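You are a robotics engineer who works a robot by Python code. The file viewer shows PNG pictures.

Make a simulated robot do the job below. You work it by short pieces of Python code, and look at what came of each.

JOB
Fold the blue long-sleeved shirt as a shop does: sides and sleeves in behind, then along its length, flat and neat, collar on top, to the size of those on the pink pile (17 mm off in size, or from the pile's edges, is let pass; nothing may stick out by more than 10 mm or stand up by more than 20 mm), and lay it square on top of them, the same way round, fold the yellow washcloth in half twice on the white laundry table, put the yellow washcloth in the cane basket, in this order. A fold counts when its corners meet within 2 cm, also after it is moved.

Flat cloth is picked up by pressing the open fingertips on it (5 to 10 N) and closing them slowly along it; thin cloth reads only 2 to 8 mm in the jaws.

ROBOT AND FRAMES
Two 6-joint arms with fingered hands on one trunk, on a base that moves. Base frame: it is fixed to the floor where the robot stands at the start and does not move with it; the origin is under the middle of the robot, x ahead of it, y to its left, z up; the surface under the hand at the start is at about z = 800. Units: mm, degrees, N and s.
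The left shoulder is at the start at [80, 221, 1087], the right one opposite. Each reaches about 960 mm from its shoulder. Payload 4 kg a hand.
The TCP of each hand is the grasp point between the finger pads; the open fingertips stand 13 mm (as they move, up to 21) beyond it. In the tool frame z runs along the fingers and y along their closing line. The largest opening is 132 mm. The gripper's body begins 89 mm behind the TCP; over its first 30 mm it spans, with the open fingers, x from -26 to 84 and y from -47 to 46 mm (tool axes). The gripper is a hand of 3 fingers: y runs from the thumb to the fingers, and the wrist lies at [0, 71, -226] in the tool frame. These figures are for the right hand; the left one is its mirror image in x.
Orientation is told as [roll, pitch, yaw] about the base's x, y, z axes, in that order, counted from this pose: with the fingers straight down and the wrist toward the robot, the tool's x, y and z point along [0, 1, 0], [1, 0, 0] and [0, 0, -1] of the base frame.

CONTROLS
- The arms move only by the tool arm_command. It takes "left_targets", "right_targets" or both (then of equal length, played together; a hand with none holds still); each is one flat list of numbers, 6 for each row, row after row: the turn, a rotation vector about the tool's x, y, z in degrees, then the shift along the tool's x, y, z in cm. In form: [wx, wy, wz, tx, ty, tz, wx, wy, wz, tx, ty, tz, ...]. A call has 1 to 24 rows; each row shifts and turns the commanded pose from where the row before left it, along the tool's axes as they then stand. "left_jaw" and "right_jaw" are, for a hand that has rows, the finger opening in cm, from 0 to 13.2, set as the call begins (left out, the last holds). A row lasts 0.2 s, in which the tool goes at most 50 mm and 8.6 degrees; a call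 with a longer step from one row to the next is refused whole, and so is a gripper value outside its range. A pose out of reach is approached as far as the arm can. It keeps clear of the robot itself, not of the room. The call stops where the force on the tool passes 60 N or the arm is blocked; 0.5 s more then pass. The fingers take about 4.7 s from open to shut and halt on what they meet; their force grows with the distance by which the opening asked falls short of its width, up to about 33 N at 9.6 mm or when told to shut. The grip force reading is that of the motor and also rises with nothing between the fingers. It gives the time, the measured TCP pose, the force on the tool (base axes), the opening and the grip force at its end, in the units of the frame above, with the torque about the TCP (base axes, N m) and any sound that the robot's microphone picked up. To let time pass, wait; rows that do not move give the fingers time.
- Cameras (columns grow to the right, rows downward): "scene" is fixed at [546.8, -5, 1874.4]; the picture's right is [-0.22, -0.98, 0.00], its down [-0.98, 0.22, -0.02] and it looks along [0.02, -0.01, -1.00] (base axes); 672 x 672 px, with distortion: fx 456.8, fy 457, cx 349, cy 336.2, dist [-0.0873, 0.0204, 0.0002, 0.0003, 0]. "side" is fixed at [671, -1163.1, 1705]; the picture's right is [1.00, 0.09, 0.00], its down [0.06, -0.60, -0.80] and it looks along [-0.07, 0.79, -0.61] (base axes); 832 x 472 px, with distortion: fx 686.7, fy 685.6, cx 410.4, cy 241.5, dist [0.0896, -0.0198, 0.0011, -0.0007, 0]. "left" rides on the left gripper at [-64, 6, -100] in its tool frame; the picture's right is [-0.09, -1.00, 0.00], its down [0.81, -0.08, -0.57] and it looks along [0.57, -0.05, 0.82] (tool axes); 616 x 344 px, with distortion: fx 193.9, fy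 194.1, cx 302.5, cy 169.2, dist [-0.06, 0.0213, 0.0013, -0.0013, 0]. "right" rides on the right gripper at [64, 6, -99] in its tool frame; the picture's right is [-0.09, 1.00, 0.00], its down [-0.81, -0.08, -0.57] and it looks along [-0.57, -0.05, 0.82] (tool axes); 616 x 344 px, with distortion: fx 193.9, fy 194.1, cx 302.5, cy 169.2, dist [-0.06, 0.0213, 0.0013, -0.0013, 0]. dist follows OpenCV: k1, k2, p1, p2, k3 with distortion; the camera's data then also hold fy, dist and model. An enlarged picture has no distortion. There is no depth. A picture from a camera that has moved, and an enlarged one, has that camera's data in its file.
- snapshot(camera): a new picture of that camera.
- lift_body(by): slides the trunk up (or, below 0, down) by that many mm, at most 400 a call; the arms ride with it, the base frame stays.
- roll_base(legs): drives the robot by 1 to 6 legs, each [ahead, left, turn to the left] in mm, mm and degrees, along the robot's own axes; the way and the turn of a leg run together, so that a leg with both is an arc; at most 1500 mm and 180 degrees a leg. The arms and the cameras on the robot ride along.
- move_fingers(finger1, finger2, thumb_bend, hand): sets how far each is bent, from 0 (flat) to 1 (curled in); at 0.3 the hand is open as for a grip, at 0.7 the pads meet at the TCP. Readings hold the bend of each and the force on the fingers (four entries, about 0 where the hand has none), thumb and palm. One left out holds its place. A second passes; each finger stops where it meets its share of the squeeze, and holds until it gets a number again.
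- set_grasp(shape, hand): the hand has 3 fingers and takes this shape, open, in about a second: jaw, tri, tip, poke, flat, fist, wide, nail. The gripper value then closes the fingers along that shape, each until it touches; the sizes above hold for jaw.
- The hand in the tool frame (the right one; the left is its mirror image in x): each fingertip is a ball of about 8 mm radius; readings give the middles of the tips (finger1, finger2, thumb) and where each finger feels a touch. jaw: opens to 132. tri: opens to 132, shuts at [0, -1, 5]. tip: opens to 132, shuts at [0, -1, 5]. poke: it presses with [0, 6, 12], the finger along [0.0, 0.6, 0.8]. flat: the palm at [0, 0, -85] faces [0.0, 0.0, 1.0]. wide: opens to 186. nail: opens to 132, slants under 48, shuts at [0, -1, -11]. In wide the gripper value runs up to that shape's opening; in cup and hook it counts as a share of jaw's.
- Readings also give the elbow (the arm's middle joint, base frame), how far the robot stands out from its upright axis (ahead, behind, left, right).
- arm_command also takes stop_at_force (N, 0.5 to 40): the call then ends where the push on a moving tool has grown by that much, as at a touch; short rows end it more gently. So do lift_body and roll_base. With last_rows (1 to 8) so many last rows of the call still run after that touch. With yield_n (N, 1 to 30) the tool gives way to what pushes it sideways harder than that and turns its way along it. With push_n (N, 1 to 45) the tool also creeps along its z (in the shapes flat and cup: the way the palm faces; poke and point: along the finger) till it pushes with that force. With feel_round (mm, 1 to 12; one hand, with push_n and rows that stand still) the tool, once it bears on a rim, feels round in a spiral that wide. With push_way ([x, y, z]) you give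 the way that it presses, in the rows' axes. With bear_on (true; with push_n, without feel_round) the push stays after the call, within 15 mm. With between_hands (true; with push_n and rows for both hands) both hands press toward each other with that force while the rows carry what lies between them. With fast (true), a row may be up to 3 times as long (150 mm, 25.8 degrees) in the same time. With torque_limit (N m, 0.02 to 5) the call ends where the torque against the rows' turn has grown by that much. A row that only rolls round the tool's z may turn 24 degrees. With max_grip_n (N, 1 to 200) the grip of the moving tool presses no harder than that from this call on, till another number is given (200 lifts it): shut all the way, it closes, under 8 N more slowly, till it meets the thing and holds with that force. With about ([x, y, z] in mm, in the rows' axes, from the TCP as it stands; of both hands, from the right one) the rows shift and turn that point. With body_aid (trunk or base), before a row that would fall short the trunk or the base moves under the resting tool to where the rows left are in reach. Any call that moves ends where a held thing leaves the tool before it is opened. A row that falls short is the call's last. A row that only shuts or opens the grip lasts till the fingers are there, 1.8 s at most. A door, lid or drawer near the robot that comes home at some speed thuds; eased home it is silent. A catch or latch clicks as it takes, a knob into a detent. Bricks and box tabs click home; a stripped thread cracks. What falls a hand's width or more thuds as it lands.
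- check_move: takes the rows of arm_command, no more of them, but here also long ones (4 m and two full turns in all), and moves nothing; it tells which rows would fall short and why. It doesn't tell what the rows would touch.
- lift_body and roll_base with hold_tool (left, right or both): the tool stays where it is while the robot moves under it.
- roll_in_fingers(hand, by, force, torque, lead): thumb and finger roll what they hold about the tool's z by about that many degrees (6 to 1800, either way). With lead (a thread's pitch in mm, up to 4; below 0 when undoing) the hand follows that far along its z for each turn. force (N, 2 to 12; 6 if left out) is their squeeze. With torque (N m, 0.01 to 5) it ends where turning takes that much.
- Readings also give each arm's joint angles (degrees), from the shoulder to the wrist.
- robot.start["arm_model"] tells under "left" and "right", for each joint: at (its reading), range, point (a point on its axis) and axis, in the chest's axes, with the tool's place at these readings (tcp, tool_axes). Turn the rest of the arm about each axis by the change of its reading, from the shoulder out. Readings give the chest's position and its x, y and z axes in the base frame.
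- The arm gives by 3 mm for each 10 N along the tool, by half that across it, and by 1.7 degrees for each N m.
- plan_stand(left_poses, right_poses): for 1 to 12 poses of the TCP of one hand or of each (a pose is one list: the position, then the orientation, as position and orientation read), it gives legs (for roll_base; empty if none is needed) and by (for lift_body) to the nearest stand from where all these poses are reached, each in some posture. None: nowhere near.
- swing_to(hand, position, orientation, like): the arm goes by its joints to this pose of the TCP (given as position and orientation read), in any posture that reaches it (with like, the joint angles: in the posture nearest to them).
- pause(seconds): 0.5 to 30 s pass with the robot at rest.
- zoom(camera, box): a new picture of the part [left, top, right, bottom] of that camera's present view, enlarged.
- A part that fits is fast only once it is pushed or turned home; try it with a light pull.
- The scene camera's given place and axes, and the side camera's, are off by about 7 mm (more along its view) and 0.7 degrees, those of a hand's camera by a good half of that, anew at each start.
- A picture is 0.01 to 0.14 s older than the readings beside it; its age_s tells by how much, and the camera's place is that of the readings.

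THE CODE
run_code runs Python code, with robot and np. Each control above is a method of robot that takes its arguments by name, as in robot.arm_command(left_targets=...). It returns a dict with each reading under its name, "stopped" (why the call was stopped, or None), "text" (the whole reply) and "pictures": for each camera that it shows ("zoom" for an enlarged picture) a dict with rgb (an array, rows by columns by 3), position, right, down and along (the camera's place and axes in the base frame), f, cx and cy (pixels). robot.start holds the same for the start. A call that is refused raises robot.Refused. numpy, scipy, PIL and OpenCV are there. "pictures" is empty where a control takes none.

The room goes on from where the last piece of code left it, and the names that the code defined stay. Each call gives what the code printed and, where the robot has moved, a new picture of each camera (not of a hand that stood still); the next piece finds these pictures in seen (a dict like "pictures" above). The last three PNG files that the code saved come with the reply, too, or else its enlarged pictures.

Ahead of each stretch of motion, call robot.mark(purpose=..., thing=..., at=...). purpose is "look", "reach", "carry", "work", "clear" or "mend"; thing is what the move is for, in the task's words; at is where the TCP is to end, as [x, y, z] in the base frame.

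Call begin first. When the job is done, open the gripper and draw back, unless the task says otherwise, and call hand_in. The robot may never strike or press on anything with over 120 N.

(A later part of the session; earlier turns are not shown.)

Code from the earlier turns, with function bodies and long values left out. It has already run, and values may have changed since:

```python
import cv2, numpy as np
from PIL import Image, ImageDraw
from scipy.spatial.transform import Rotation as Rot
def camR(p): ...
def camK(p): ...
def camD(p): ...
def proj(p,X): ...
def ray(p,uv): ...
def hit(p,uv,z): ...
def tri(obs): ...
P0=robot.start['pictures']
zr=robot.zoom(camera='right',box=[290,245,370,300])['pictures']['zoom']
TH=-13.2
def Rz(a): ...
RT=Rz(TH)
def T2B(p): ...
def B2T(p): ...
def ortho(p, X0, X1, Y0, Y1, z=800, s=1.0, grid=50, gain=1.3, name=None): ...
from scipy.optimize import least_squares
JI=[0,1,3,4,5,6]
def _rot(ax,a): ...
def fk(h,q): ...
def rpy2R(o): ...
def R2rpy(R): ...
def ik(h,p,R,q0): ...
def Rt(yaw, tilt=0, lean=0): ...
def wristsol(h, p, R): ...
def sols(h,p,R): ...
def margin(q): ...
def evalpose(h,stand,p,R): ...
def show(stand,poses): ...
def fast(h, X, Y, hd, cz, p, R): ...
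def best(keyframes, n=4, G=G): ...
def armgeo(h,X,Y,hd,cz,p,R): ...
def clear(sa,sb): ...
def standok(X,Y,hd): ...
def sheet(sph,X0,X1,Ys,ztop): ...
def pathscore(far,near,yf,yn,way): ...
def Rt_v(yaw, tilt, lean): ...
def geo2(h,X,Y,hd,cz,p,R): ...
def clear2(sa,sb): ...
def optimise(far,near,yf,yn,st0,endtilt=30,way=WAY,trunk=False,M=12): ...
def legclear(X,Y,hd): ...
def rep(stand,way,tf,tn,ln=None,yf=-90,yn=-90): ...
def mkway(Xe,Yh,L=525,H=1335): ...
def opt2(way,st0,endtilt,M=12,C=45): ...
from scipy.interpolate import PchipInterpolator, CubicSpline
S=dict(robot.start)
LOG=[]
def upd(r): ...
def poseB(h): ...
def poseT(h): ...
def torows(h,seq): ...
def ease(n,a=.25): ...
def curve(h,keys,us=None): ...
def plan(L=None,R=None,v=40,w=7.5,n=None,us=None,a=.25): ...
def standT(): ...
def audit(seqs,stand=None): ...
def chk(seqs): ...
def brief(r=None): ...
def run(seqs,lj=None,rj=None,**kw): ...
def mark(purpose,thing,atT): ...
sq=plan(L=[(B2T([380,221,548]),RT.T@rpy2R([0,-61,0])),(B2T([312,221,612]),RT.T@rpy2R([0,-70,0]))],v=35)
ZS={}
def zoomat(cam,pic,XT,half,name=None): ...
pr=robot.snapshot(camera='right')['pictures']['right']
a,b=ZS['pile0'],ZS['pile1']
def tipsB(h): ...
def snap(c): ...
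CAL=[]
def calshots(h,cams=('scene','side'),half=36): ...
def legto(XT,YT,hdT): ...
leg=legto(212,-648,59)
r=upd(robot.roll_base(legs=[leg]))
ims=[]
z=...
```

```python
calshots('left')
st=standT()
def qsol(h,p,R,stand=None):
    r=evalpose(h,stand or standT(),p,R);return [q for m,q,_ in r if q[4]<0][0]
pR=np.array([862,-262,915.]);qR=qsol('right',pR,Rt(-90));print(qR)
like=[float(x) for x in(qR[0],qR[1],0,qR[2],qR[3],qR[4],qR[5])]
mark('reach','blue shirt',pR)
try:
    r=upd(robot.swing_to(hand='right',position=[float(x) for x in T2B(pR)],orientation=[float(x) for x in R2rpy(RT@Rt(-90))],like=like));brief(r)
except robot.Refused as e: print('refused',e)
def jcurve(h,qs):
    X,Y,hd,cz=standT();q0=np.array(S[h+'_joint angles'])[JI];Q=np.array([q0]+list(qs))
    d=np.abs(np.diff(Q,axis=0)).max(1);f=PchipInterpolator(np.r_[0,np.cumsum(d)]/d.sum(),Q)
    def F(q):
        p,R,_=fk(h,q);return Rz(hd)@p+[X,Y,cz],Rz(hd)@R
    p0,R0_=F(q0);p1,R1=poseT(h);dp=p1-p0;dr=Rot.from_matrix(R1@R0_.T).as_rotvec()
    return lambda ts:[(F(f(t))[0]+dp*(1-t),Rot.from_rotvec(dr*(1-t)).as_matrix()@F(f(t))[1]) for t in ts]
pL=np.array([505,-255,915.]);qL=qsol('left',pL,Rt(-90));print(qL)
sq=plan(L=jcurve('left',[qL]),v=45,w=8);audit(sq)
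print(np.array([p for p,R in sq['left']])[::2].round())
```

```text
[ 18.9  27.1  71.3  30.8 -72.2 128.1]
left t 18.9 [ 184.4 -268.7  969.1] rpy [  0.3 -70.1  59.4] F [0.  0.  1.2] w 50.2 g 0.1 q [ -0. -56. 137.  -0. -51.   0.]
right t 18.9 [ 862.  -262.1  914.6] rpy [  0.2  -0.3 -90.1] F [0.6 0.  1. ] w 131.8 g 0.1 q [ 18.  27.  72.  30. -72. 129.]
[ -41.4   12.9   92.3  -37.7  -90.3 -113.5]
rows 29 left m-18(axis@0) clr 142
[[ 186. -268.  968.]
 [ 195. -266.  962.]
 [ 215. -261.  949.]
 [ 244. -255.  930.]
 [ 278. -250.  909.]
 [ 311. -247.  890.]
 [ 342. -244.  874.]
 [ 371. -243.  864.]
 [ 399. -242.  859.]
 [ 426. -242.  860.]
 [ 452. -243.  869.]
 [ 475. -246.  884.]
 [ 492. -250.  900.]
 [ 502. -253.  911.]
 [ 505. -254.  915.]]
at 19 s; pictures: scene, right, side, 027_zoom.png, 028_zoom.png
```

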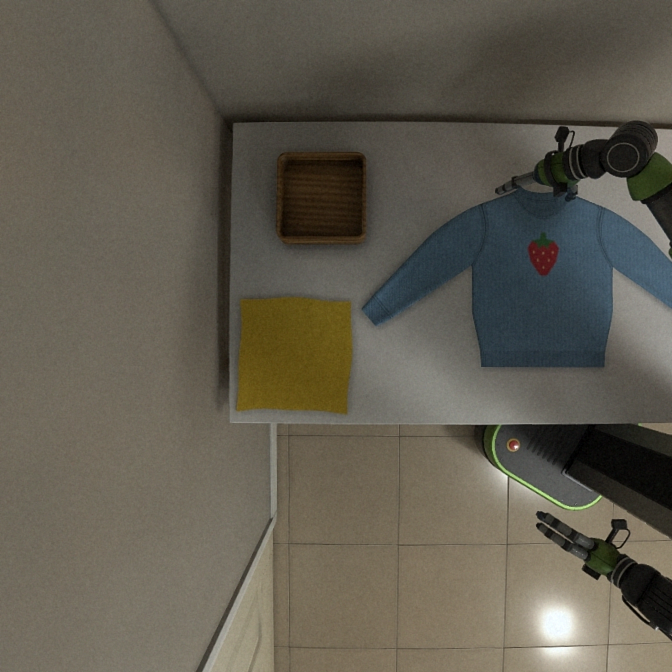

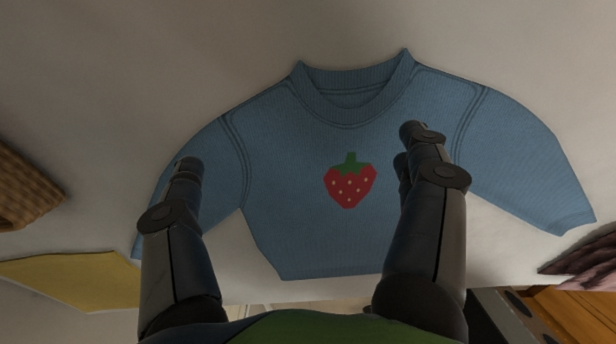

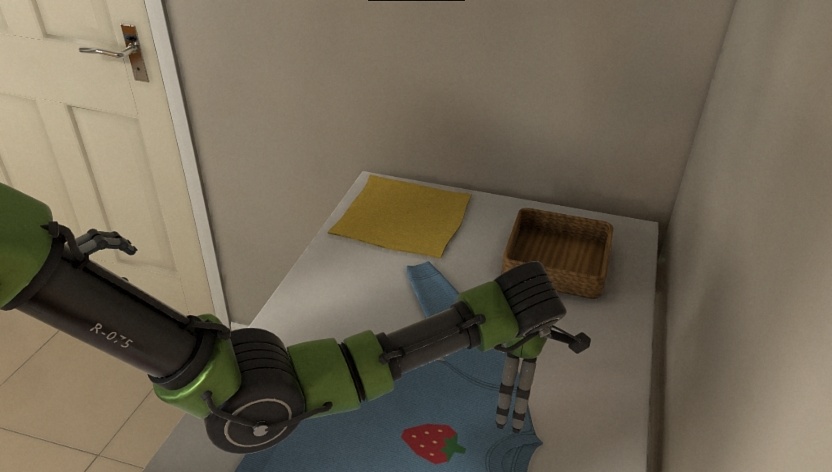

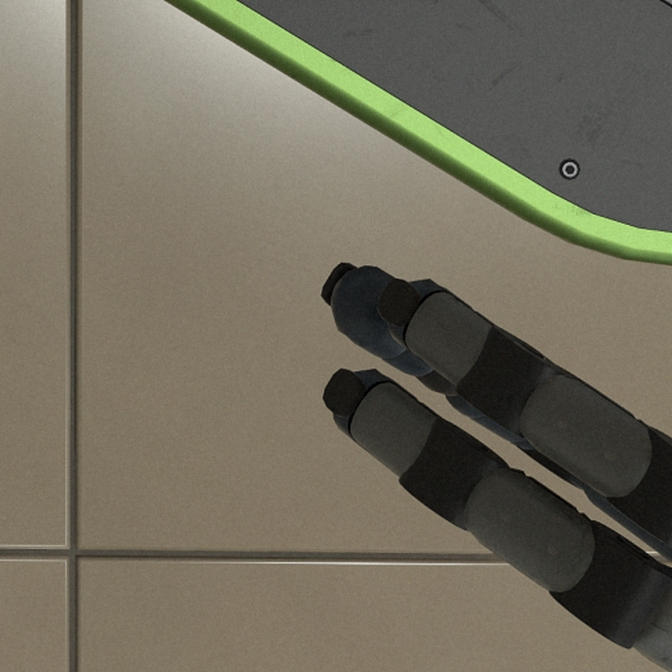

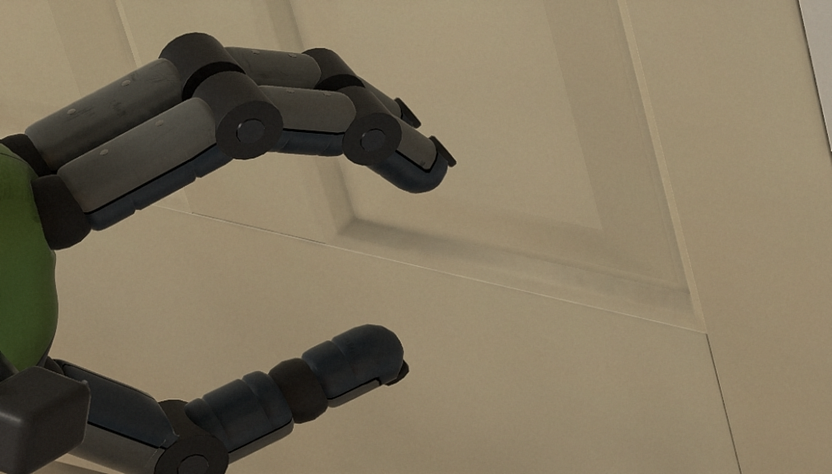

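```python
calshots('right')
r2=snap('right');ZS['r2']=r2;ZS['r2_pose']=(poseB('right'),np.array(S['right_fingertips']))
ZS['r2_straw']=robot.zoom(camera='right',box=[270,30,450,215])['pictures']['zoom']
ZS['r2_hem']=robot.zoom(camera='right',box=[220,190,400,310])['pictures']['zoom']
ZS['r2_pile']=robot.zoom(camera='right',box=[510,200,616,300])['pictures']['zoom']
ortho(r2,430,960,-640,-60,z=803,s=1.8,gain=1.5,name='o.png')
ims=[]
for c,z,t in CAL[2:]:
    im=z['rgb'].copy()
    for u in proj(z,t): cv2.circle(im,(int(u[0]),int(u[1])),4,(255,0,0),1)
    ims.append(im)
Image.fromarray(np.hstack([ims[0],ims[2]])).save('cal1.png')
Image.fromarray(np.vstack([ims[1],ims[3]])).save('cal2.png')
```

```text
at 19 s; pictures: o.png, cal1.png, cal2.png
```

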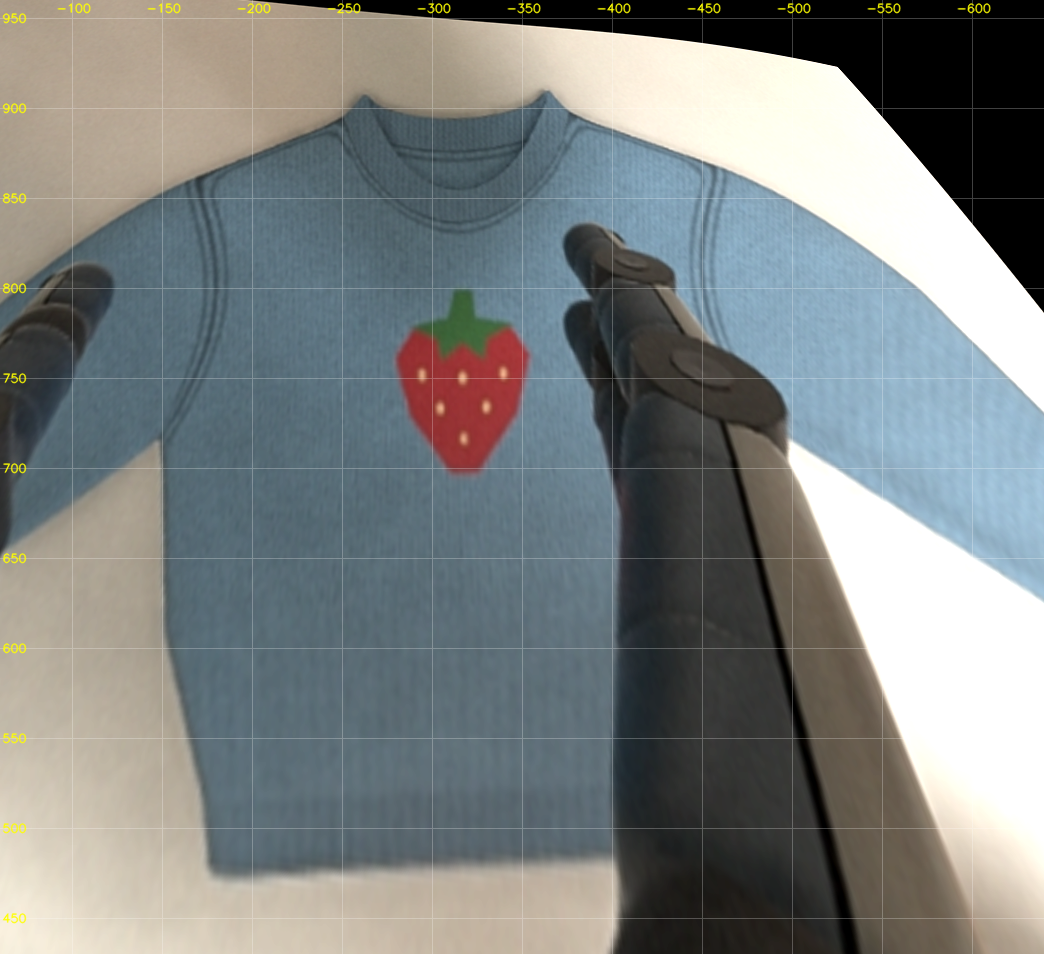

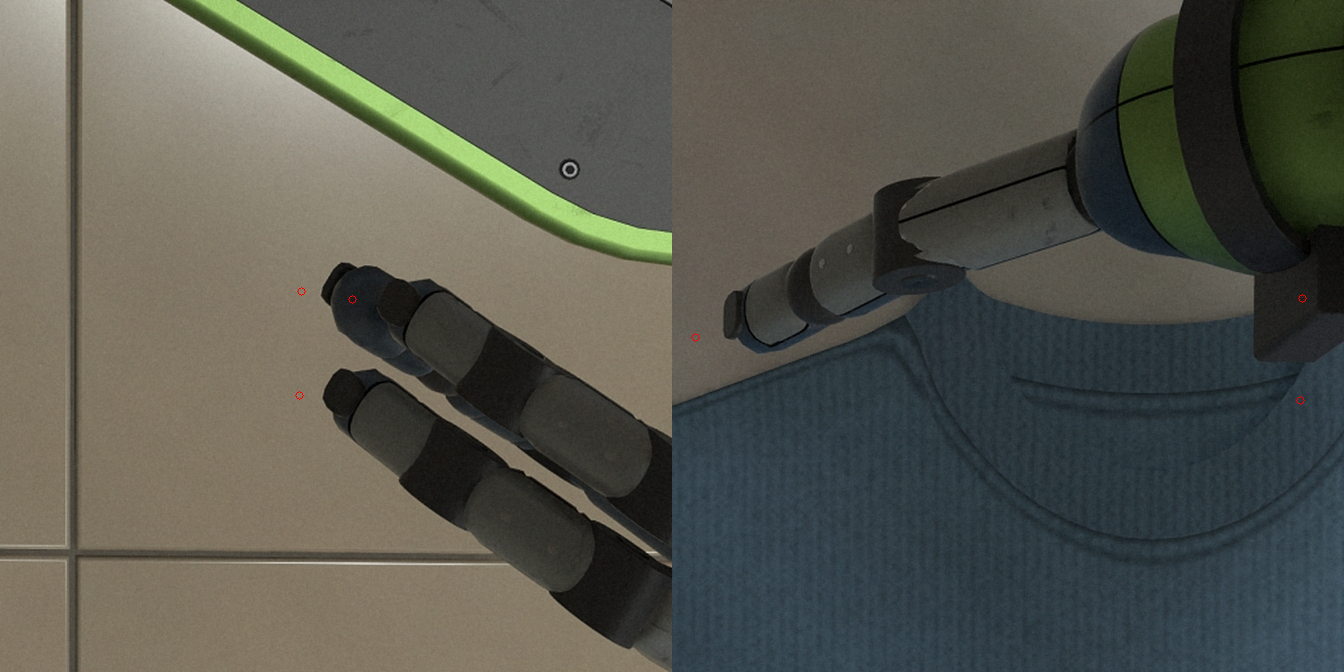

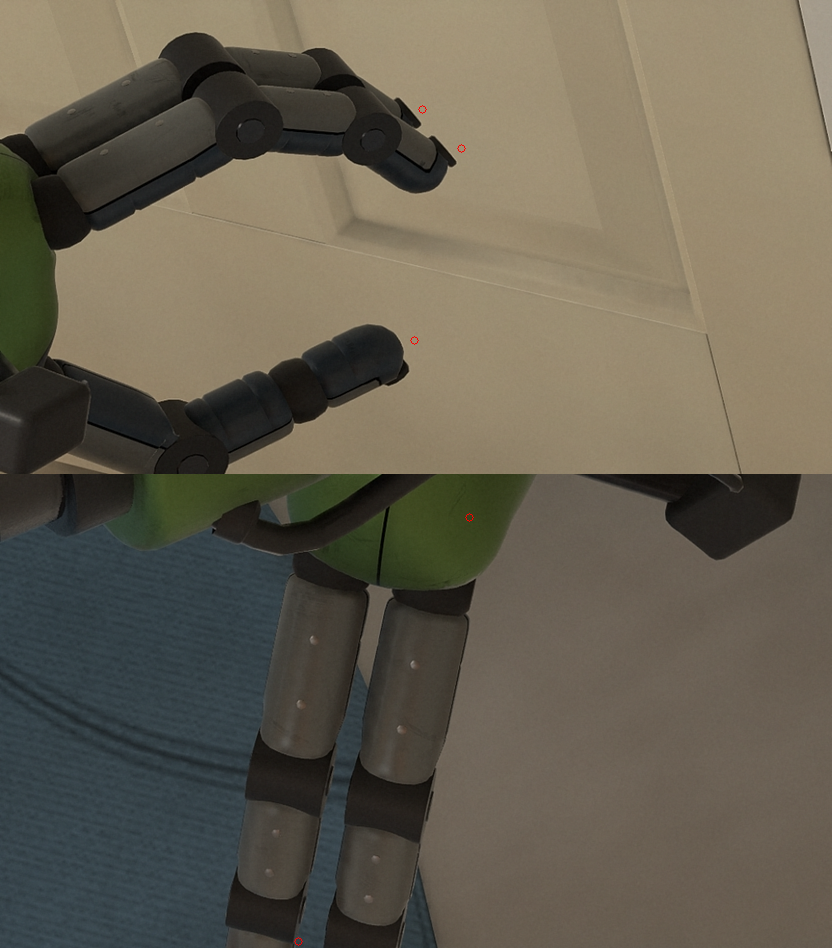

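```python
pL=np.array([498,-228,890.]);qL=qsol('left',pL,Rt(-90))
jc=jcurve('left',[qL])
cl=lambda ts:[(p+[0,0,55*np.sin(np.pi*t)**2],R) for t,(p,R) in zip(ts,jc(ts))]
sq=plan(L=cl,R=[((868,-226,870),Rt(-90))],n=24,a=.12);audit(sq)
rw=np.array(torows('left',sq['left'])).reshape(-1,6);print(np.linalg.norm(rw[:,:3],axis=1).max(),np.linalg.norm(rw[:,3:],axis=1).max())
print(np.array([np.r_[p,qsol('left',p,R)] for p,R in sq['left']])[::3].round())
```

```text
rows 24 left m-17(axis@0) right m23(reach@23) clr 154
7.96123418316127 1.9860896763964817
[[ 187. -268.  967.   -0.  -55.  137.   -0.  -52.   -1.]
 [ 230. -257.  943.   -5.  -48.  132.   -5.  -57.  -14.]
 [ 281. -247.  929.  -10.  -38.  129.   -9.  -65.  -31.]
 [ 329. -240.  919.  -15.  -28.  126.  -14.  -73.  -48.]
 [ 374. -235.  903.  -21.  -18.  119.  -20.  -78.  -65.]
 [ 415. -230.  881.  -26.   -8.  109.  -25.  -80.  -81.]
 [ 454. -227.  867.  -32.    1.   99.  -31.  -81.  -96.]
 [ 489. -226.  881.  -37.   11.   90.  -36.  -84. -110.]]
at 19 s; pictures: none, as the robot has not moved
```

```python
mark('reach','blue shirt',pL)
r=run(sq,rj=50)
calshots('left');calshots('right')
ZS['r3']=snap('right');ZS['l3']=snap('left')
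for h,k in(('right','r3'),('left','l3')):
    ZS[k+'_pose']=(poseB(h),np.array(S[h+'_fingertips']));ZS[k+'z']=robot.zoom(camera=h,box=[200,70,420,193])['pictures']['zoom']
Image.fromarray(np.hstack([ortho(ZS[k],430,960,-520,-100,z=803,s=1.6,gain=1.5) for k in('r3','l3')])).save('o.png')
ims=[]
for k in('r3','l3'):
    z=ZS[k+'z'];(p,R),t=ZS[k+'_pose'];im=np.clip(z['rgb']*1.6,0,255).astype(np.uint8)
    for X in p+t@R.T:
        u=proj(z,X)[0];d=camR(z)[2]@(X-z['position']);cv2.circle(im,(int(u[0]),int(u[1])),int(8*z['f']/d),(255,0,0),1)
        print(k,u)
    ims.append(im)
Image.fromarray(np.hstack(ims)).save('tips.png')
ims=[]
for c,z,t in CAL[6:]:
    im=np.clip(z['rgb']*1.5,0,255).astype(np.uint8)
    for u in proj(z,t): cv2.circle(im,(int(u[0]),int(u[1])),4,(255,0,0),1)
    print(c,proj(z,t).tolist())
    if c=='scene': ims.append(im)
Image.fromarray(np.hstack(ims)).save('cal1.png')
```

```text
left t 24.7 [ 497.2 -227.2  890.3] rpy [  0.1   0.2 -90.2] F [-0.5  0.3  1.9] w 50.2 g 0.0 q [ -38.   12.   89.  -37.  -85. -114.]
right t 24.7 [ 868.5 -225.8  870.3] rpy [  0.    0.2 -90.1] F [ 0.6 -0.7  0.4] w 49.0 g 0.1 q [ 16.  32.  56.  32. -62. 125.]
r3 [433.5 184. ]
r3 [428.2 278.6]
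r3 [140.2 254.7]
l3 [131.4 189. ]
l3 [139.1 282.1]
l3 [425.9 261.6]
scene [[457.2384645899788, 387.2275229578991], [458.4399159174993, 286.2214701803256], [180.06666196579317, 334.7630158062233]]
side [[326.674288983854, 322.29312005046756], [408.1946624435411, 340.769835562209], [468.2738261367713, 166.66511294104365]]
scene [[453.7132813311973, 297.5639338030164], [454.8426904811613, 395.35917590868735], [185.5575582769868, 337.4862909904273]]
side [[441.20846609896125, 356.4968989840314], [344.3203507106656, 331.3807920542055], [445.3473974874447, 152.63605362014732]]
at 25 s; pictures: scene, right, left, side, o.png, tips.png, cal1.png
```

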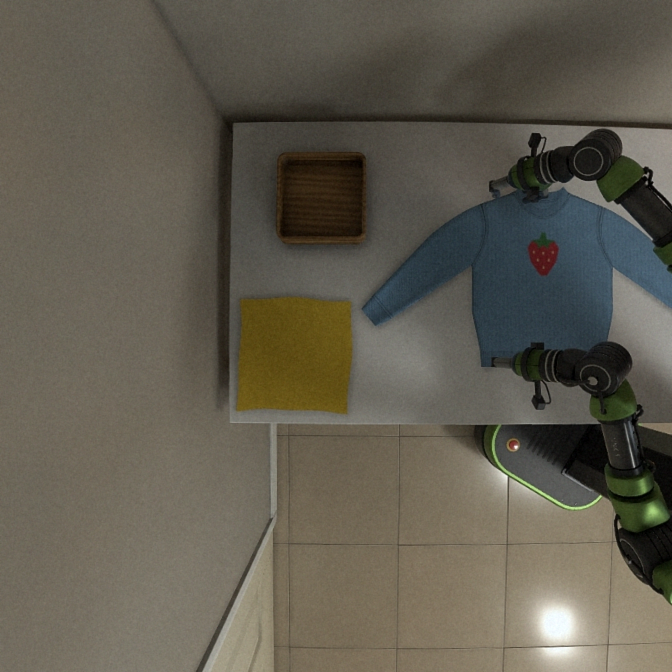

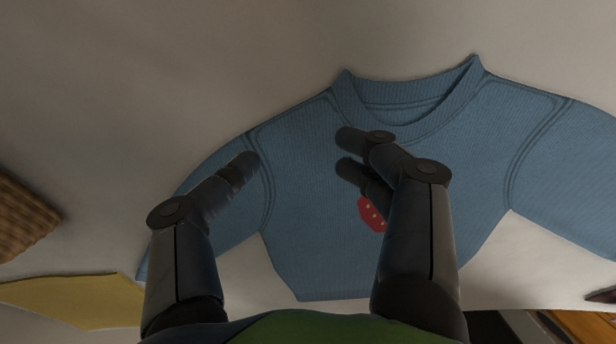

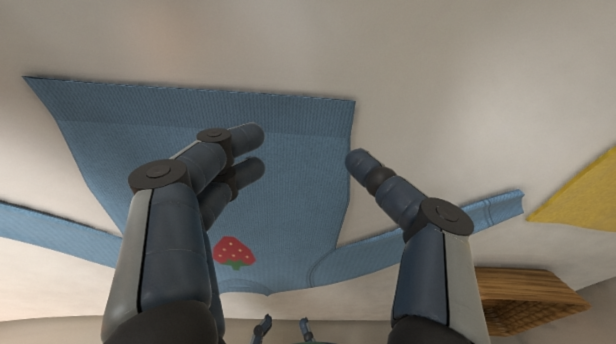

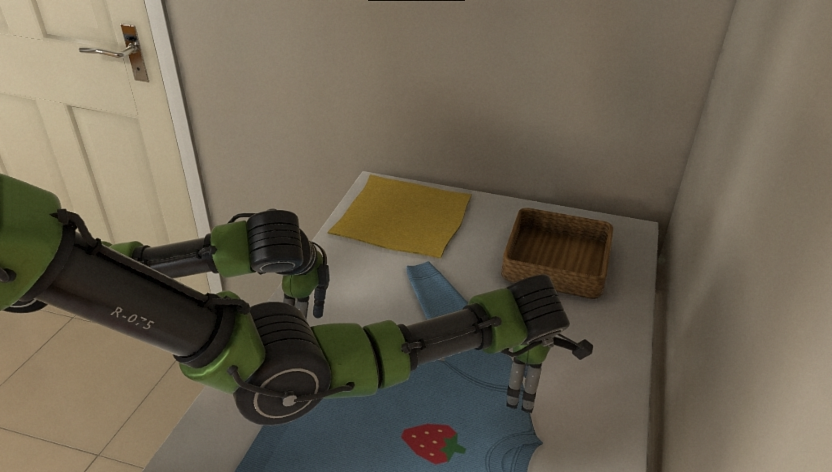

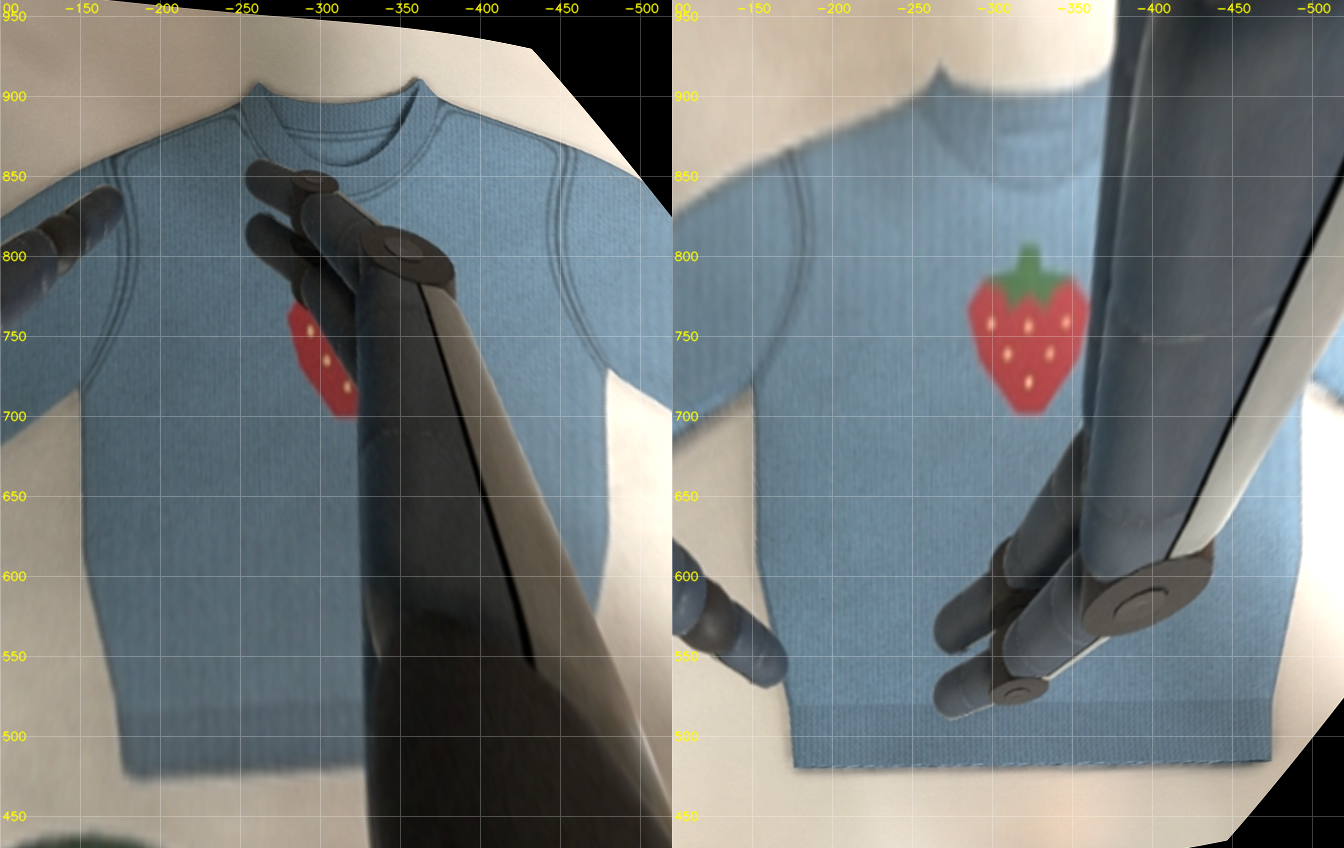

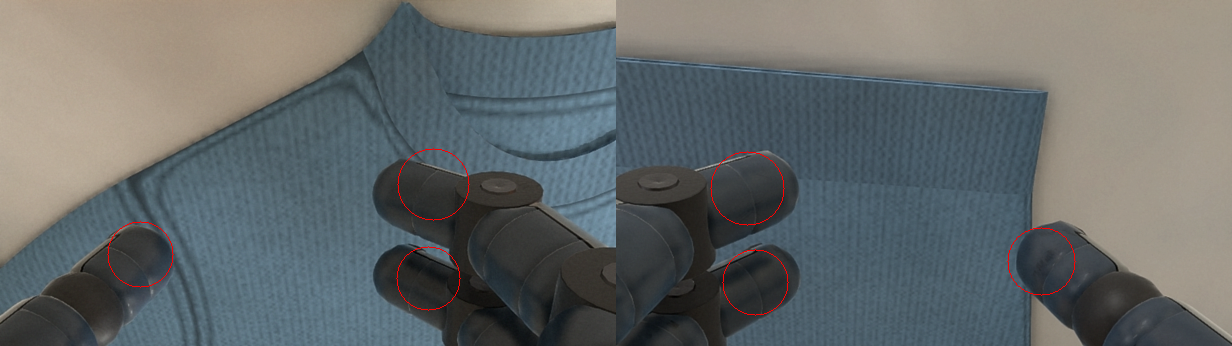

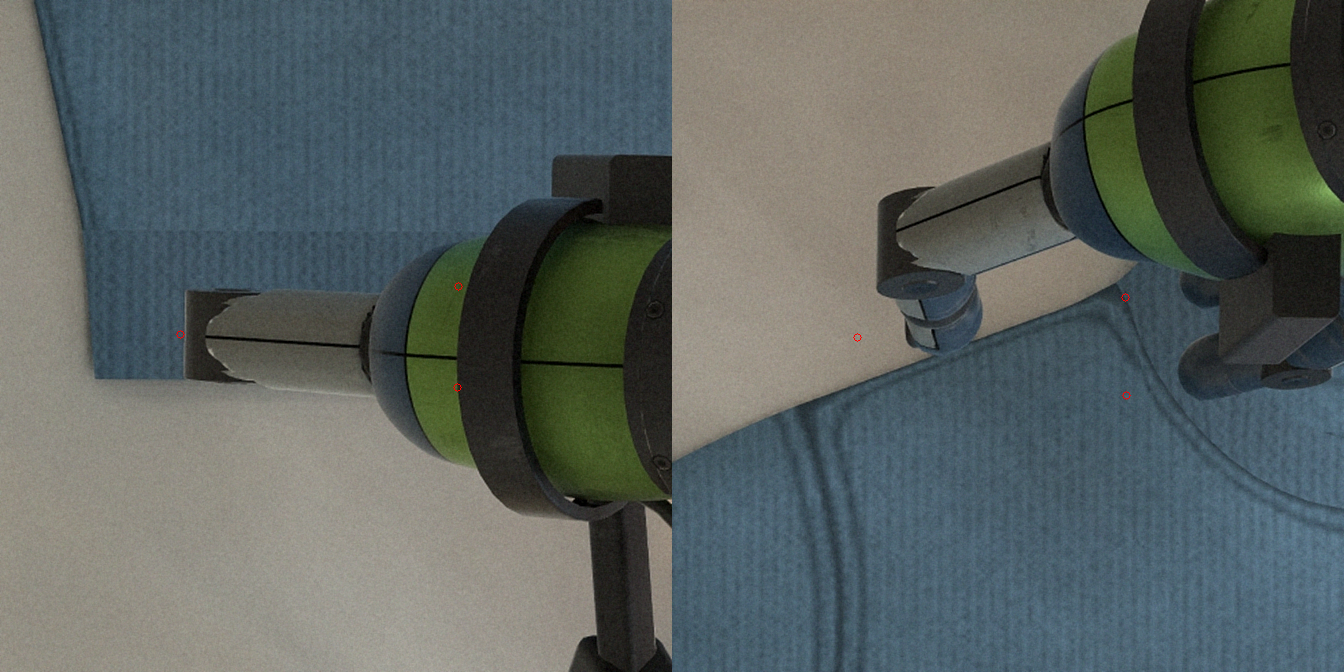

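```python
ZS['l3_straw']=robot.zoom(camera='left',box=[180,222,288,282])['pictures']['zoom']
ZS['l3_cloth']=robot.zoom(camera='left',box=[470,150,616,232])['pictures']['zoom']
ZS['side_straw']=robot.zoom(camera='side',box=[380,385,560,472])['pictures']['zoom']
ZS['side_cloth']=robot.zoom(camera='side',box=[310,160,500,275])['pictures']['zoom']
from scipy import ndimage as ndi
def seeds(p):
    im=p['rgb'].astype(float);red=(im[...,0]>1.8*im[...,1])&(im[...,0]>1.6*im[...,2])&(im[...,0]>40)
    red=ndi.binary_opening(red);f=ndi.binary_fill_holes(ndi.binary_closing(red,iterations=1));holes=f&~red
    lab,n=ndi.label(holes);out=[]
    for i in range(1,n+1):
        m=lab==i
        if m.sum()>=5 and im[m][:,0].mean()>im[m][:,1].mean(): 
            c=ndi.center_of_mass(m*im[...,1]);out.append((c[1],c[0]))
    return np.array(out)
OBS=[]  # (camera, picture, uv, name or known base point)
for cam,k in(('scene','sc_body2'),('side','side_straw'),('right','r2_straw'),('left','l3_straw')):
    uv=seeds(ZS[k]);P=B2T(hit(ZS[k],uv,803));print(k,len(uv),P[:,:2].round().tolist())
    if len(uv)==6:
        o=np.argsort(-P[:,0]);o=np.r_[o[:3][np.argsort(-P[o[:3],1])],o[3:5][np.argsort(-P[o[3:5],1])],o[5]]
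        for j,i in enumerate(o): OBS.append((cam,ZS[k],uv[i],'seed%d'%j))
def grid(im,step=50,gain=1.4):
    im=np.clip(im*gain,0,255).astype(np.uint8).copy()
    for x in range(0,im.shape[1],step): cv2.line(im,(x,0),(x,6),(255,255,0),1);cv2.putText(im,str(x),(x,16),0,.33,(255,255,0),1)
    for y in range(0,im.shape[0],step): cv2.line(im,(0,y),(6,y),(255,255,0),1);cv2.putText(im,str(y),(8,y+4),0,.33,(255,255,0),1)
    return im
def tile(ks,name,cols=2,gain=1.4):
    ims=[np.clip((ZS[k] if isinstance(k,str) else k)['rgb']*gain,0,255).astype(np.uint8) for k in ks]
    H=max(i.shape[0] for i in ims);W=max(i.shape[1] for i in ims);R=-(-len(ims)//cols);o=np.zeros((R*H,cols*W,3),np.uint8)
    for i,m in enumerate(ims): o[i//cols*H:i//cols*H+m.shape[0],i%cols*W:i%cols*W+m.shape[1]]=m
    Image.fromarray(o).save(name);print(name,'cell',W,H)
tile(['sc_body2','sc_cloth'],'a.png');tile(['side_straw','side_cloth'],'b.png',1);tile(['r2_hem','l3_cloth','r0_hem','r2_straw'],'c.png')
```

```text
sc_body2 6 [[759.0, -323.0], [759.0, -370.0], [757.0, -347.0], [740.0, -333.0], [740.0, -360.0], [722.0, -347.0]]
side_straw 6 [[744.0, -312.0], [725.0, -322.0], [708.0, -335.0], [742.0, -334.0], [725.0, -348.0], [744.0, -357.0]]
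r2_straw 6 [[753.0, -340.0], [752.0, -295.0], [750.0, -317.0], [734.0, -331.0], [733.0, -305.0], [717.0, -318.0]]
l3_straw 6 [[722.0, -323.0], [740.0, -336.0], [739.0, -309.0], [757.0, -322.0], [759.0, -346.0], [759.0, -299.0]]
a.png cell 672 672
b.png cell 832 474
c.png cell 616 346
at 25 s; pictures: a.png, b.png, c.png
```

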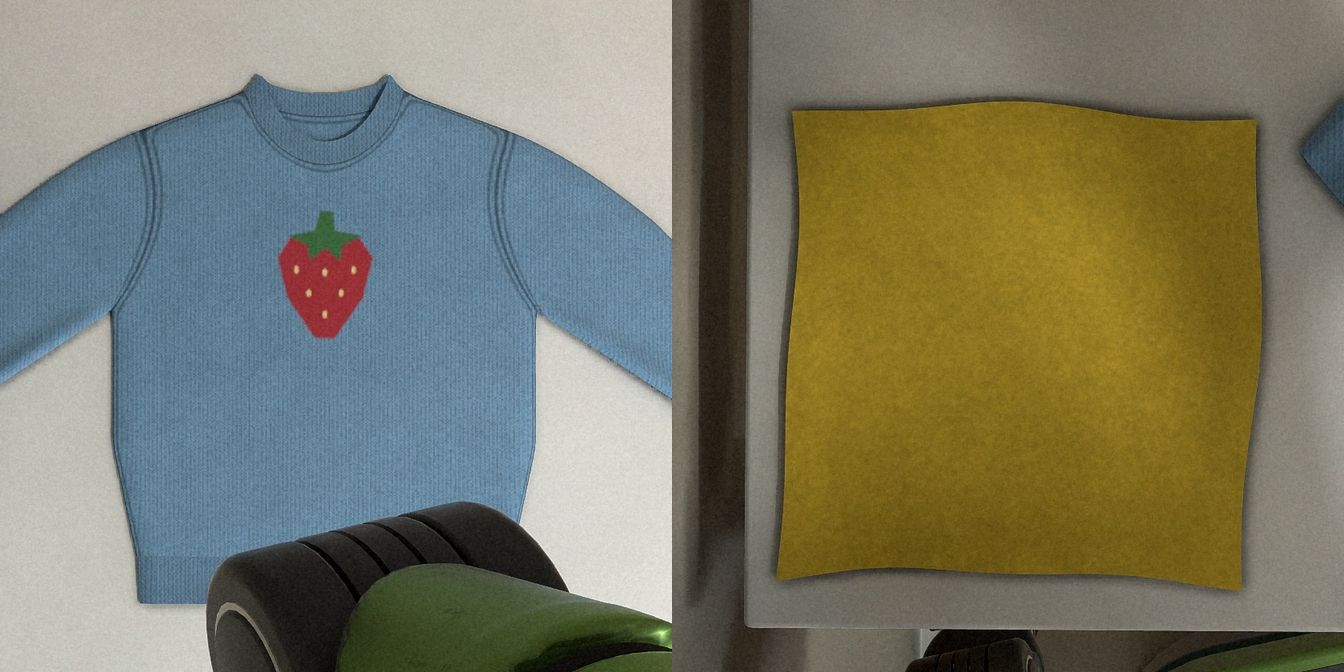

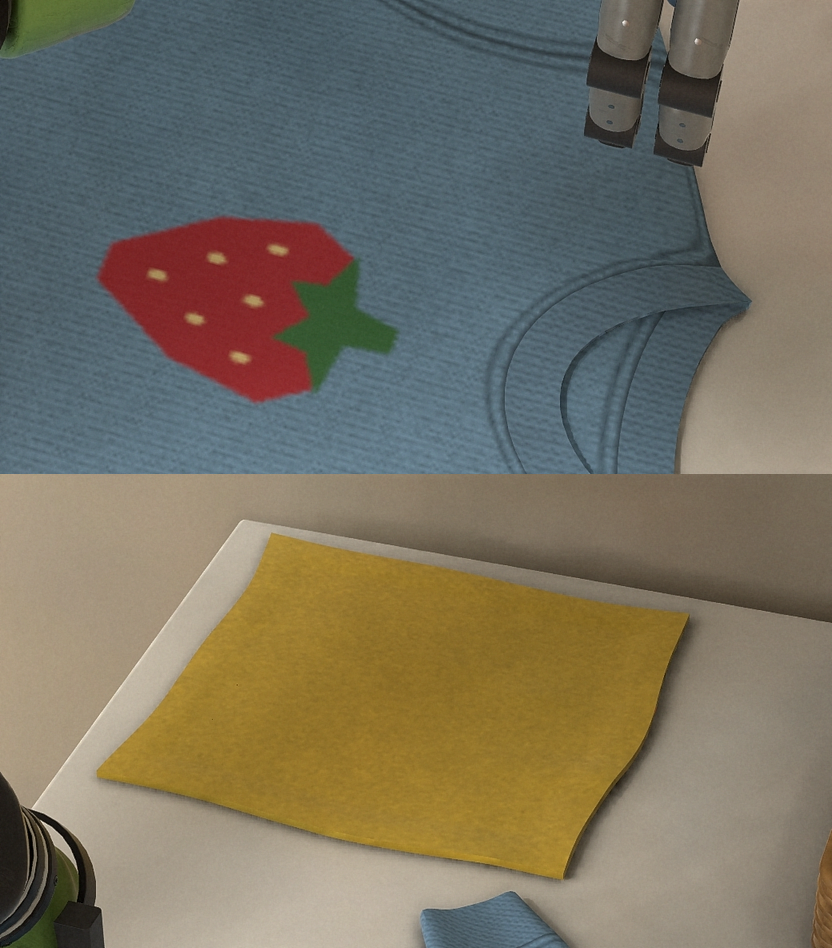

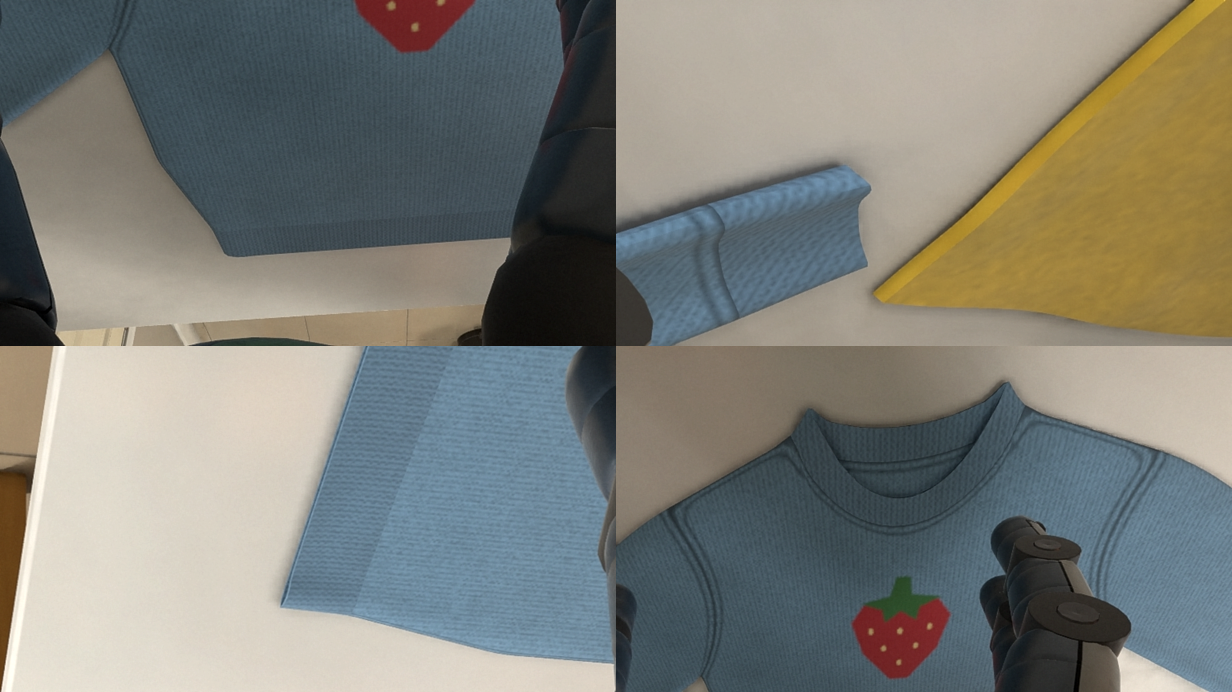

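```python
def add(cam,k,d):
    p=ZS[k] if isinstance(k,str) else k
    for n,uv in d.items(): OBS.append((cam,p,np.array(uv,float),n))
OBS=OBS[:24]
add('scene','sc_body2',dict(collarL=(258,75),collarR=(388,75),pitL=(111,310),pitR=(538,312),hemL=(138,603)))
add('scene','sc_cloth',dict(cFL=(121,111),cFR=(584,120),cNL=(106,579),cNR=(569,591),tFL=(75,627)))
add('scene',P0['scene'],dict(hemR=(604.5,366.5)))
add('side','side_straw',dict(collarL=(750,301)))
add('side','side_cloth',dict(cNL=(272,60),cFL=(688,141),cNR=(98,297),cFR=(564,403),tFL=(243,46)))
add('right','r2_hem',dict(pitL=(109,49),hemL=(226,255)));add('left','l3_cloth',dict(cFR=(266,301)))
add('right','r0_hem',dict(hemR=(282,260)));add('right','r2_straw',dict(collarL=(193,63),collarR=(391,36)))
add('left','l3z',dict(hemL=(431,92)));add('left','l3',dict(hemR=(23,76)))
add('right','r3z',dict(collarL=(404,3)));add('right','r3',dict(collarR=(476,54),pitR=(511,209),pitL=(260,232)))
add('left','l0',dict(cNL=(365,147),cFL=(311,76)))
KN=[]
for k,h,uvs in(('r3','right',[(408,192),(406,276),(141,257)]),('l3','left',[(147,189),(152,281),(433,258)])):
    (p,R),t=ZS[k+'_pose']
    for X,uv in zip(p+(t+[[0,-2.5,0],[0,-2.5,0],[0,0,0]])@R.T,uvs): KN.append((h,ZS[k+'z'],np.array(uv,float),X,1.5))
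for i,j,uv in((8,2,(270,318)),(2,2,(368,300)),(4,2,(103,318)),(1,2,(370,336)),(3,2,(374,353))):
    KN.append((CAL[i][0],CAL[i][1],np.array(uv,float),CAL[i][2][j],1.5))
CAMS=['scene','side','left','right'];CORR={c:np.zeros(6) for c in CAMS}
def fix(cam,p,c=None):
    c=CORR[cam] if c is None else c;R=camR(p);q=dict(p);R2=Rot.from_rotvec(np.radians(c[3:])).as_matrix()@R
    q['position']=np.array(p['position'])+R.T@c[:3];q['right'],q['down'],q['along']=R2;return q
def BA(ZK={}):
    names=sorted({o[3] for o in OBS});X0=[]
    for n in names:
        o=[x for x in OBS if x[3]==n];X0.append(tri([(x[1],x[2]) for x in o])[0])
    def res(cam,p,uv,X,c):
        q=fix(cam,p,c);d=np.linalg.norm(X-q['position']);return (proj(q,X)[0]-uv)*d/p['f']*(camR(q)[2]@(X-q['position'])/d),d/p['f']
    def f(x):
        C=x[:24].reshape(4,6);P=x[24:].reshape(-1,3);r=[]
        for cam,p,uv,n in OBS:
            e,mmpx=res(cam,p,uv,P[names.index(n)],C[CAMS.index(cam)]);r.append(e/np.hypot(mmpx*.7,.8 if cam in('left','right') else .3))
        for cam,p,uv,X,s in KN: r.append(res(cam,p,uv,X,C[CAMS.index(cam)])[0]/s)
        r.append((C/np.array([[5,5,8,.5,.5,.5]]*2+[[2.5,2.5,4,.3,.3,.3]]*2)).ravel())
        r.append([(P[names.index(n)][2]-z)/1. for n,z in ZK.items()])
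        return np.concatenate(r)
    r=least_squares(f,np.r_[np.zeros(24),np.ravel(X0)],loss='soft_l1')
    for i,c in enumerate(CAMS): CORR[c]=r.x[6*i:6*i+6];print(c,CORR[c][:3],np.round(CORR[c][3:],2).tolist())
    e=np.abs(r.fun[:2*len(OBS)]).reshape(-1,2).max(1);print('rms',np.sqrt((r.fun**2).mean()),[(OBS[i][0],OBS[i][3],round(e[i],1)) for i in np.argsort(-e)[:4]],r.fun[2*len(OBS):2*len(OBS)+2*len(KN)])
    return {n:B2T(p) for n,p in zip(names,r.x[24:].reshape(-1,3))}
PT=BA()
for n,p in PT.items(): print(n,p)
```

```text
scene [0.5 0.5 6.1] [0.23, 0.92, 0.39]
side [ 0.9 -3.1 -2.6] [-0.31, -0.47, 0.65]
left [-0.6  0.8  0.7] [-0.18, 0.03, 0.08]
right [ 1.5  0.3 -7.4] [-0.32, -0.17, -0.59]
rms 0.567596875006371 [('scene', 'hemL', np.float64(2.0)), ('scene', 'cFL', np.float64(1.5)), ('right', 'pitL', np.float64(1.3)), ('side', 'cFL', np.float64(1.2))] [-0.5 -0.1 -0.5  0.7 -0.1  0.4 -0.2 -0.3 -0.1 -0.  -0.5  0.3  0.4 -0.9  0.5  0.6  1.3 -0.9  1.   1.1 -0.5  0.4]
cFL [627.1 390.8 804.9]
cFR [628.  130.3 803.8]
cNL [364.5 393.4 804.1]
cNR [364.1 133.6 804.1]
collarL [ 911.5 -265.9  805.2]
collarR [ 913.2 -371.3  803.8]
hemL [ 480.4 -176.8  805.2]
hemR [ 485.8 -474.3  803.2]
pitL [ 717.9 -150.2  804.7]
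pitR [ 722.6 -494.8  803.4]
seed0 [ 753.5 -298.4  805.3]
seed1 [ 751.7 -321.3  805.3]
seed2 [ 754.1 -344.4  805.3]
seed3 [ 734.6 -308.6  805.3]
seed4 [ 735.2 -334.7  805.3]
seed5 [ 717.6 -321.8  805.2]
tFL [336.8 412.2 797.6]
at 25 s; pictures: none, as the robot has not moved
```

```python
def snapc(c): return fix(c,snap(c))
def zoomc(cam,XT,half):
    pic=snapc(cam);return fix(cam,zoomat(cam,pic,XT,half))
def still(n,hands=('left','right')): return {h+'_targets':[0.]*6*n for h in hands}
def cmd(**kw):
    r=upd(robot.arm_command(**kw));LOG.append(r);brief(r);return r
gL=np.array([501,-230.3,823]);gR=np.array([865,-224.3,823])
mark('reach','blue shirt',gL-[0,0,6])
run(plan(L=[(gL+[0,0,30],Rt(-89)),(gL,Rt(-89))],R=[(gR+[0,0,25],Rt(-89)),(gR,Rt(-89))],v=18))
r=cmd(**still(6),push_n=7);print(r['text'][-900:])
```

```text
left t 26.1 [ 500.5 -230.2  823.3] rpy [ -0.2   0.1 -89. ] F [-0.5 -0.5  2.2] w 50.2 g 0.0 q [ -39.   13.   77.  -38.  -77. -106.]
right t 26.1 [ 864.9 -224.5  823.3] rpy [ -0.2   0.  -89. ] F [ 0.2 -0.1  0.6] w 49.0 g 0.0 q [ 16.  35.  43.  36. -54. 117.]
left t 27.6 [ 500.1 -230.4  817.4] rpy [ -0.1   0.1 -89. ] F [-0.4  0.   2.6] w 50.2 g 0.0 q [ -39.   13.   76.  -39.  -76. -105.]
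right t 27.6 [ 865.  -223.7  816.5] rpy [ -0.1  -0.2 -89. ] F [-0.6 -0.   7.8] w 49.6 g 0.1 q [ 16.  37.  39.  37. -52. 116.]
 1088.0]
right_position: [791.1, -415.3, 816.5]
right_orientation: [-0.1, -0.2, -102.2]
right_wrist_force: [-0.6, 0.1, 7.8]
right_mean force: [-0.1, -0.34, 4.16]
right_moment: [-0.23, 0.01, 0.0]
right_gripper_width: 49.6
right_grip_force: 0.1
right_shape: jaw
right_bend: [0.55, 0.55, 0.55]
right_finger forces: [0.0, 0.1, 0.0, 0.1, 0.0, 0.0]
right_fingertips: [[12.4, 32.6, 5.2], [-12.5, 32.9, 4.7], [0.9, -35.2, 4.4]]
right_joint angles: [16.1, 36.6, 0.0, 39.0, 36.6, -52.4, 115.8]
right_elbow: [497.0, -648.0, 1165.0]
left joints allow a turn about the tool's z of: [50.0, -80.0]
right joints allow a turn about the tool's z of: [30.0, -20.0]
trunk travel left (down, up): [-696.0, 144.0]
robot x, y, heading: [63.5, -680.3, 46.5]
stands out: [760.0, 290.0, 320.0, 440.0]
chest position: [65.5, -680.9, 1443.7]
chest axes: [[0.6888, 0.725, -0.002], [-0.725, 0.6888, 0.0007], [0.0019, 0.0009, 1.0]]
at 28 s; pictures: scene, right, left, side
```

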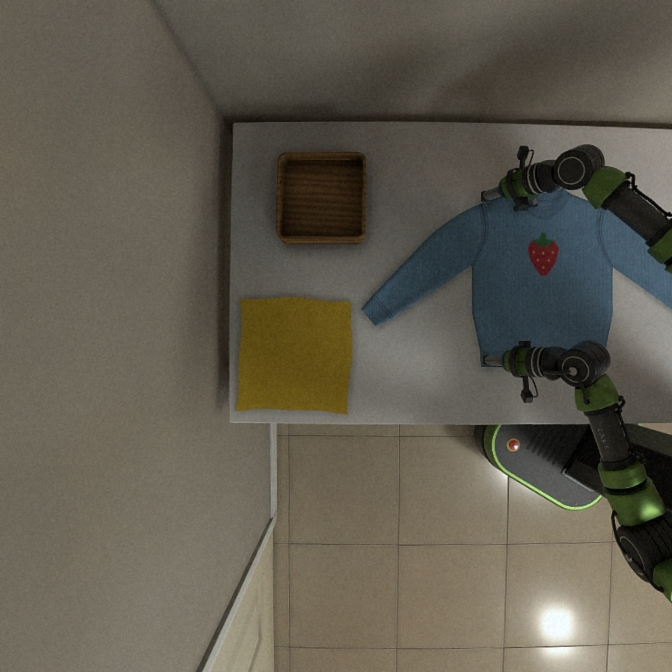

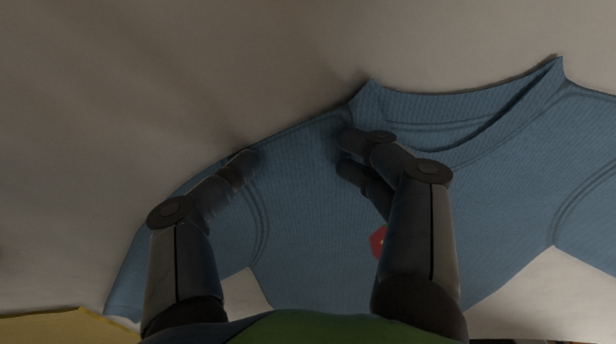

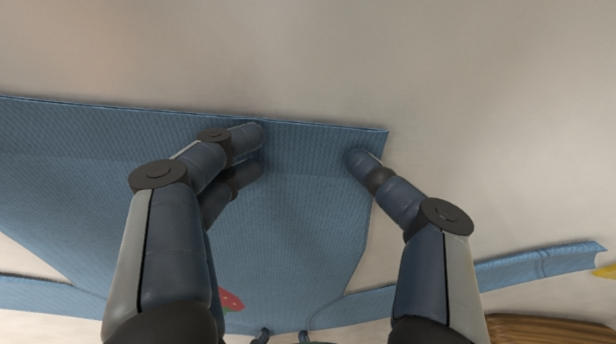

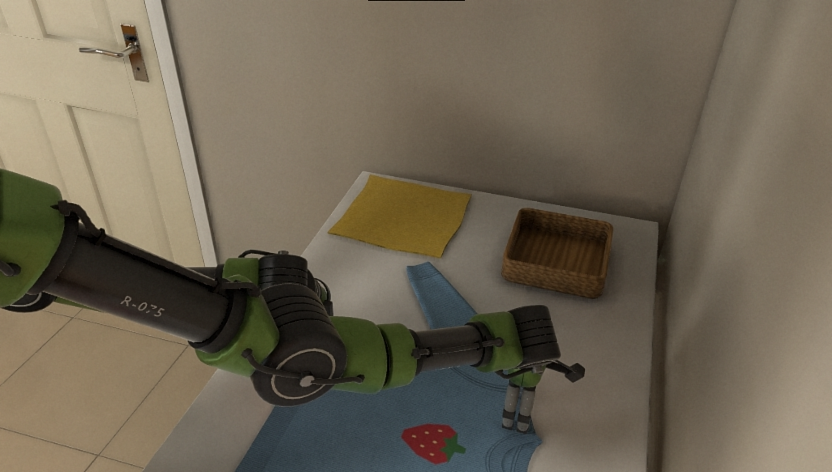

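```python
print(r['text'][:800])
r=cmd(**still(5),push_n=7);print(r['text'][:420]);print(S['right_mean force'],S['left_finger forces'],S['right_finger forces'])
```

```text
time_s: 27.6
left_position: [434.3, -338.5, 817.4]
left_orientation: [-0.1, 0.1, -102.2]
left_wrist_force: [-0.4, 0.1, 2.6]
left_mean force: [-0.6, -0.1, 2.37]
left_moment: [-0.06, -0.1, 0.05]
left_gripper_width: 50.2
left_grip_force: 0.0
left_shape: jaw
left_bend: [0.55, 0.55, 0.55]
left_finger forces: [0.0, 0.0, 0.0, 0.1, 0.0, 0.1]
left_fingertips: [[-11.6, 32.9, 5.4], [12.7, 32.7, 4.8], [0.0, -34.5, 4.0]]
left_joint angles: [-38.7, 13.3, 0.0, 75.8, -38.6, -76.5, -104.9]
left_elbow: [80.0, -456.0, 1088.0]
right_position: [791.1, -415.3, 816.5]
right_orientation: [-0.1, -0.2, -102.2]
right_wrist_force: [-0.6, 0.1, 7.8]
right_mean force: [-0.1, -0.34, 4.16]
right_moment: [-0.23, 0.01, 0.0]
right_gripper_width: 49.6
right_grip_force: 0.1
right_shape: jaw
right_bend: [0.55, 0.55, 0.55]
right
left t 29.0 [ 500.7 -230.5  815.9] rpy [ -0.1   0.  -89. ] F [-0.9  0.3  7.5] w 50.6 g 0.0 q [ -39.   13.   75.  -39.  -76. -105.]
right t 29.0 [ 864.9 -223.9  816.9] rpy [ -0.1  -0.2 -89. ] F [-0.   0.9  7.1] w 48.6 g 0.1 q [ 16.  36.  39.  37. -52. 116.]
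time_s: 29.0
left_position: [434.8, -338.7, 815.9]
left_orientation: [-0.1, 0.0, -102.2]
left_wrist_force: [-0.8, 0.5, 7.5]
left_mean force: [-0.44, -0.08, 4.81]
left_moment: [-0.15, -0.01, 0.04]
left_gripper_width: 50.6
left_grip_force: 0.0
left_shape: jaw
left_bend: [0.55, 0.55, 0.55]
left_finger forces: [0.0, 0.0, 0.1, 0.1, 0.1, 0.0]
left_fingertips: [[-11.6, 32.9, 5.4], [12.7, 32.7, 4.8], [0.0, -34.5, 4.0]]
left_
[-0.01, 0.58, 7.21] [0.0, 0.0, 0.1, 0.1, 0.1, 0.0] [0.0, 0.0, 0.1, 0.0, 0.1, 0.0]
at 29 s; pictures: scene, side
```

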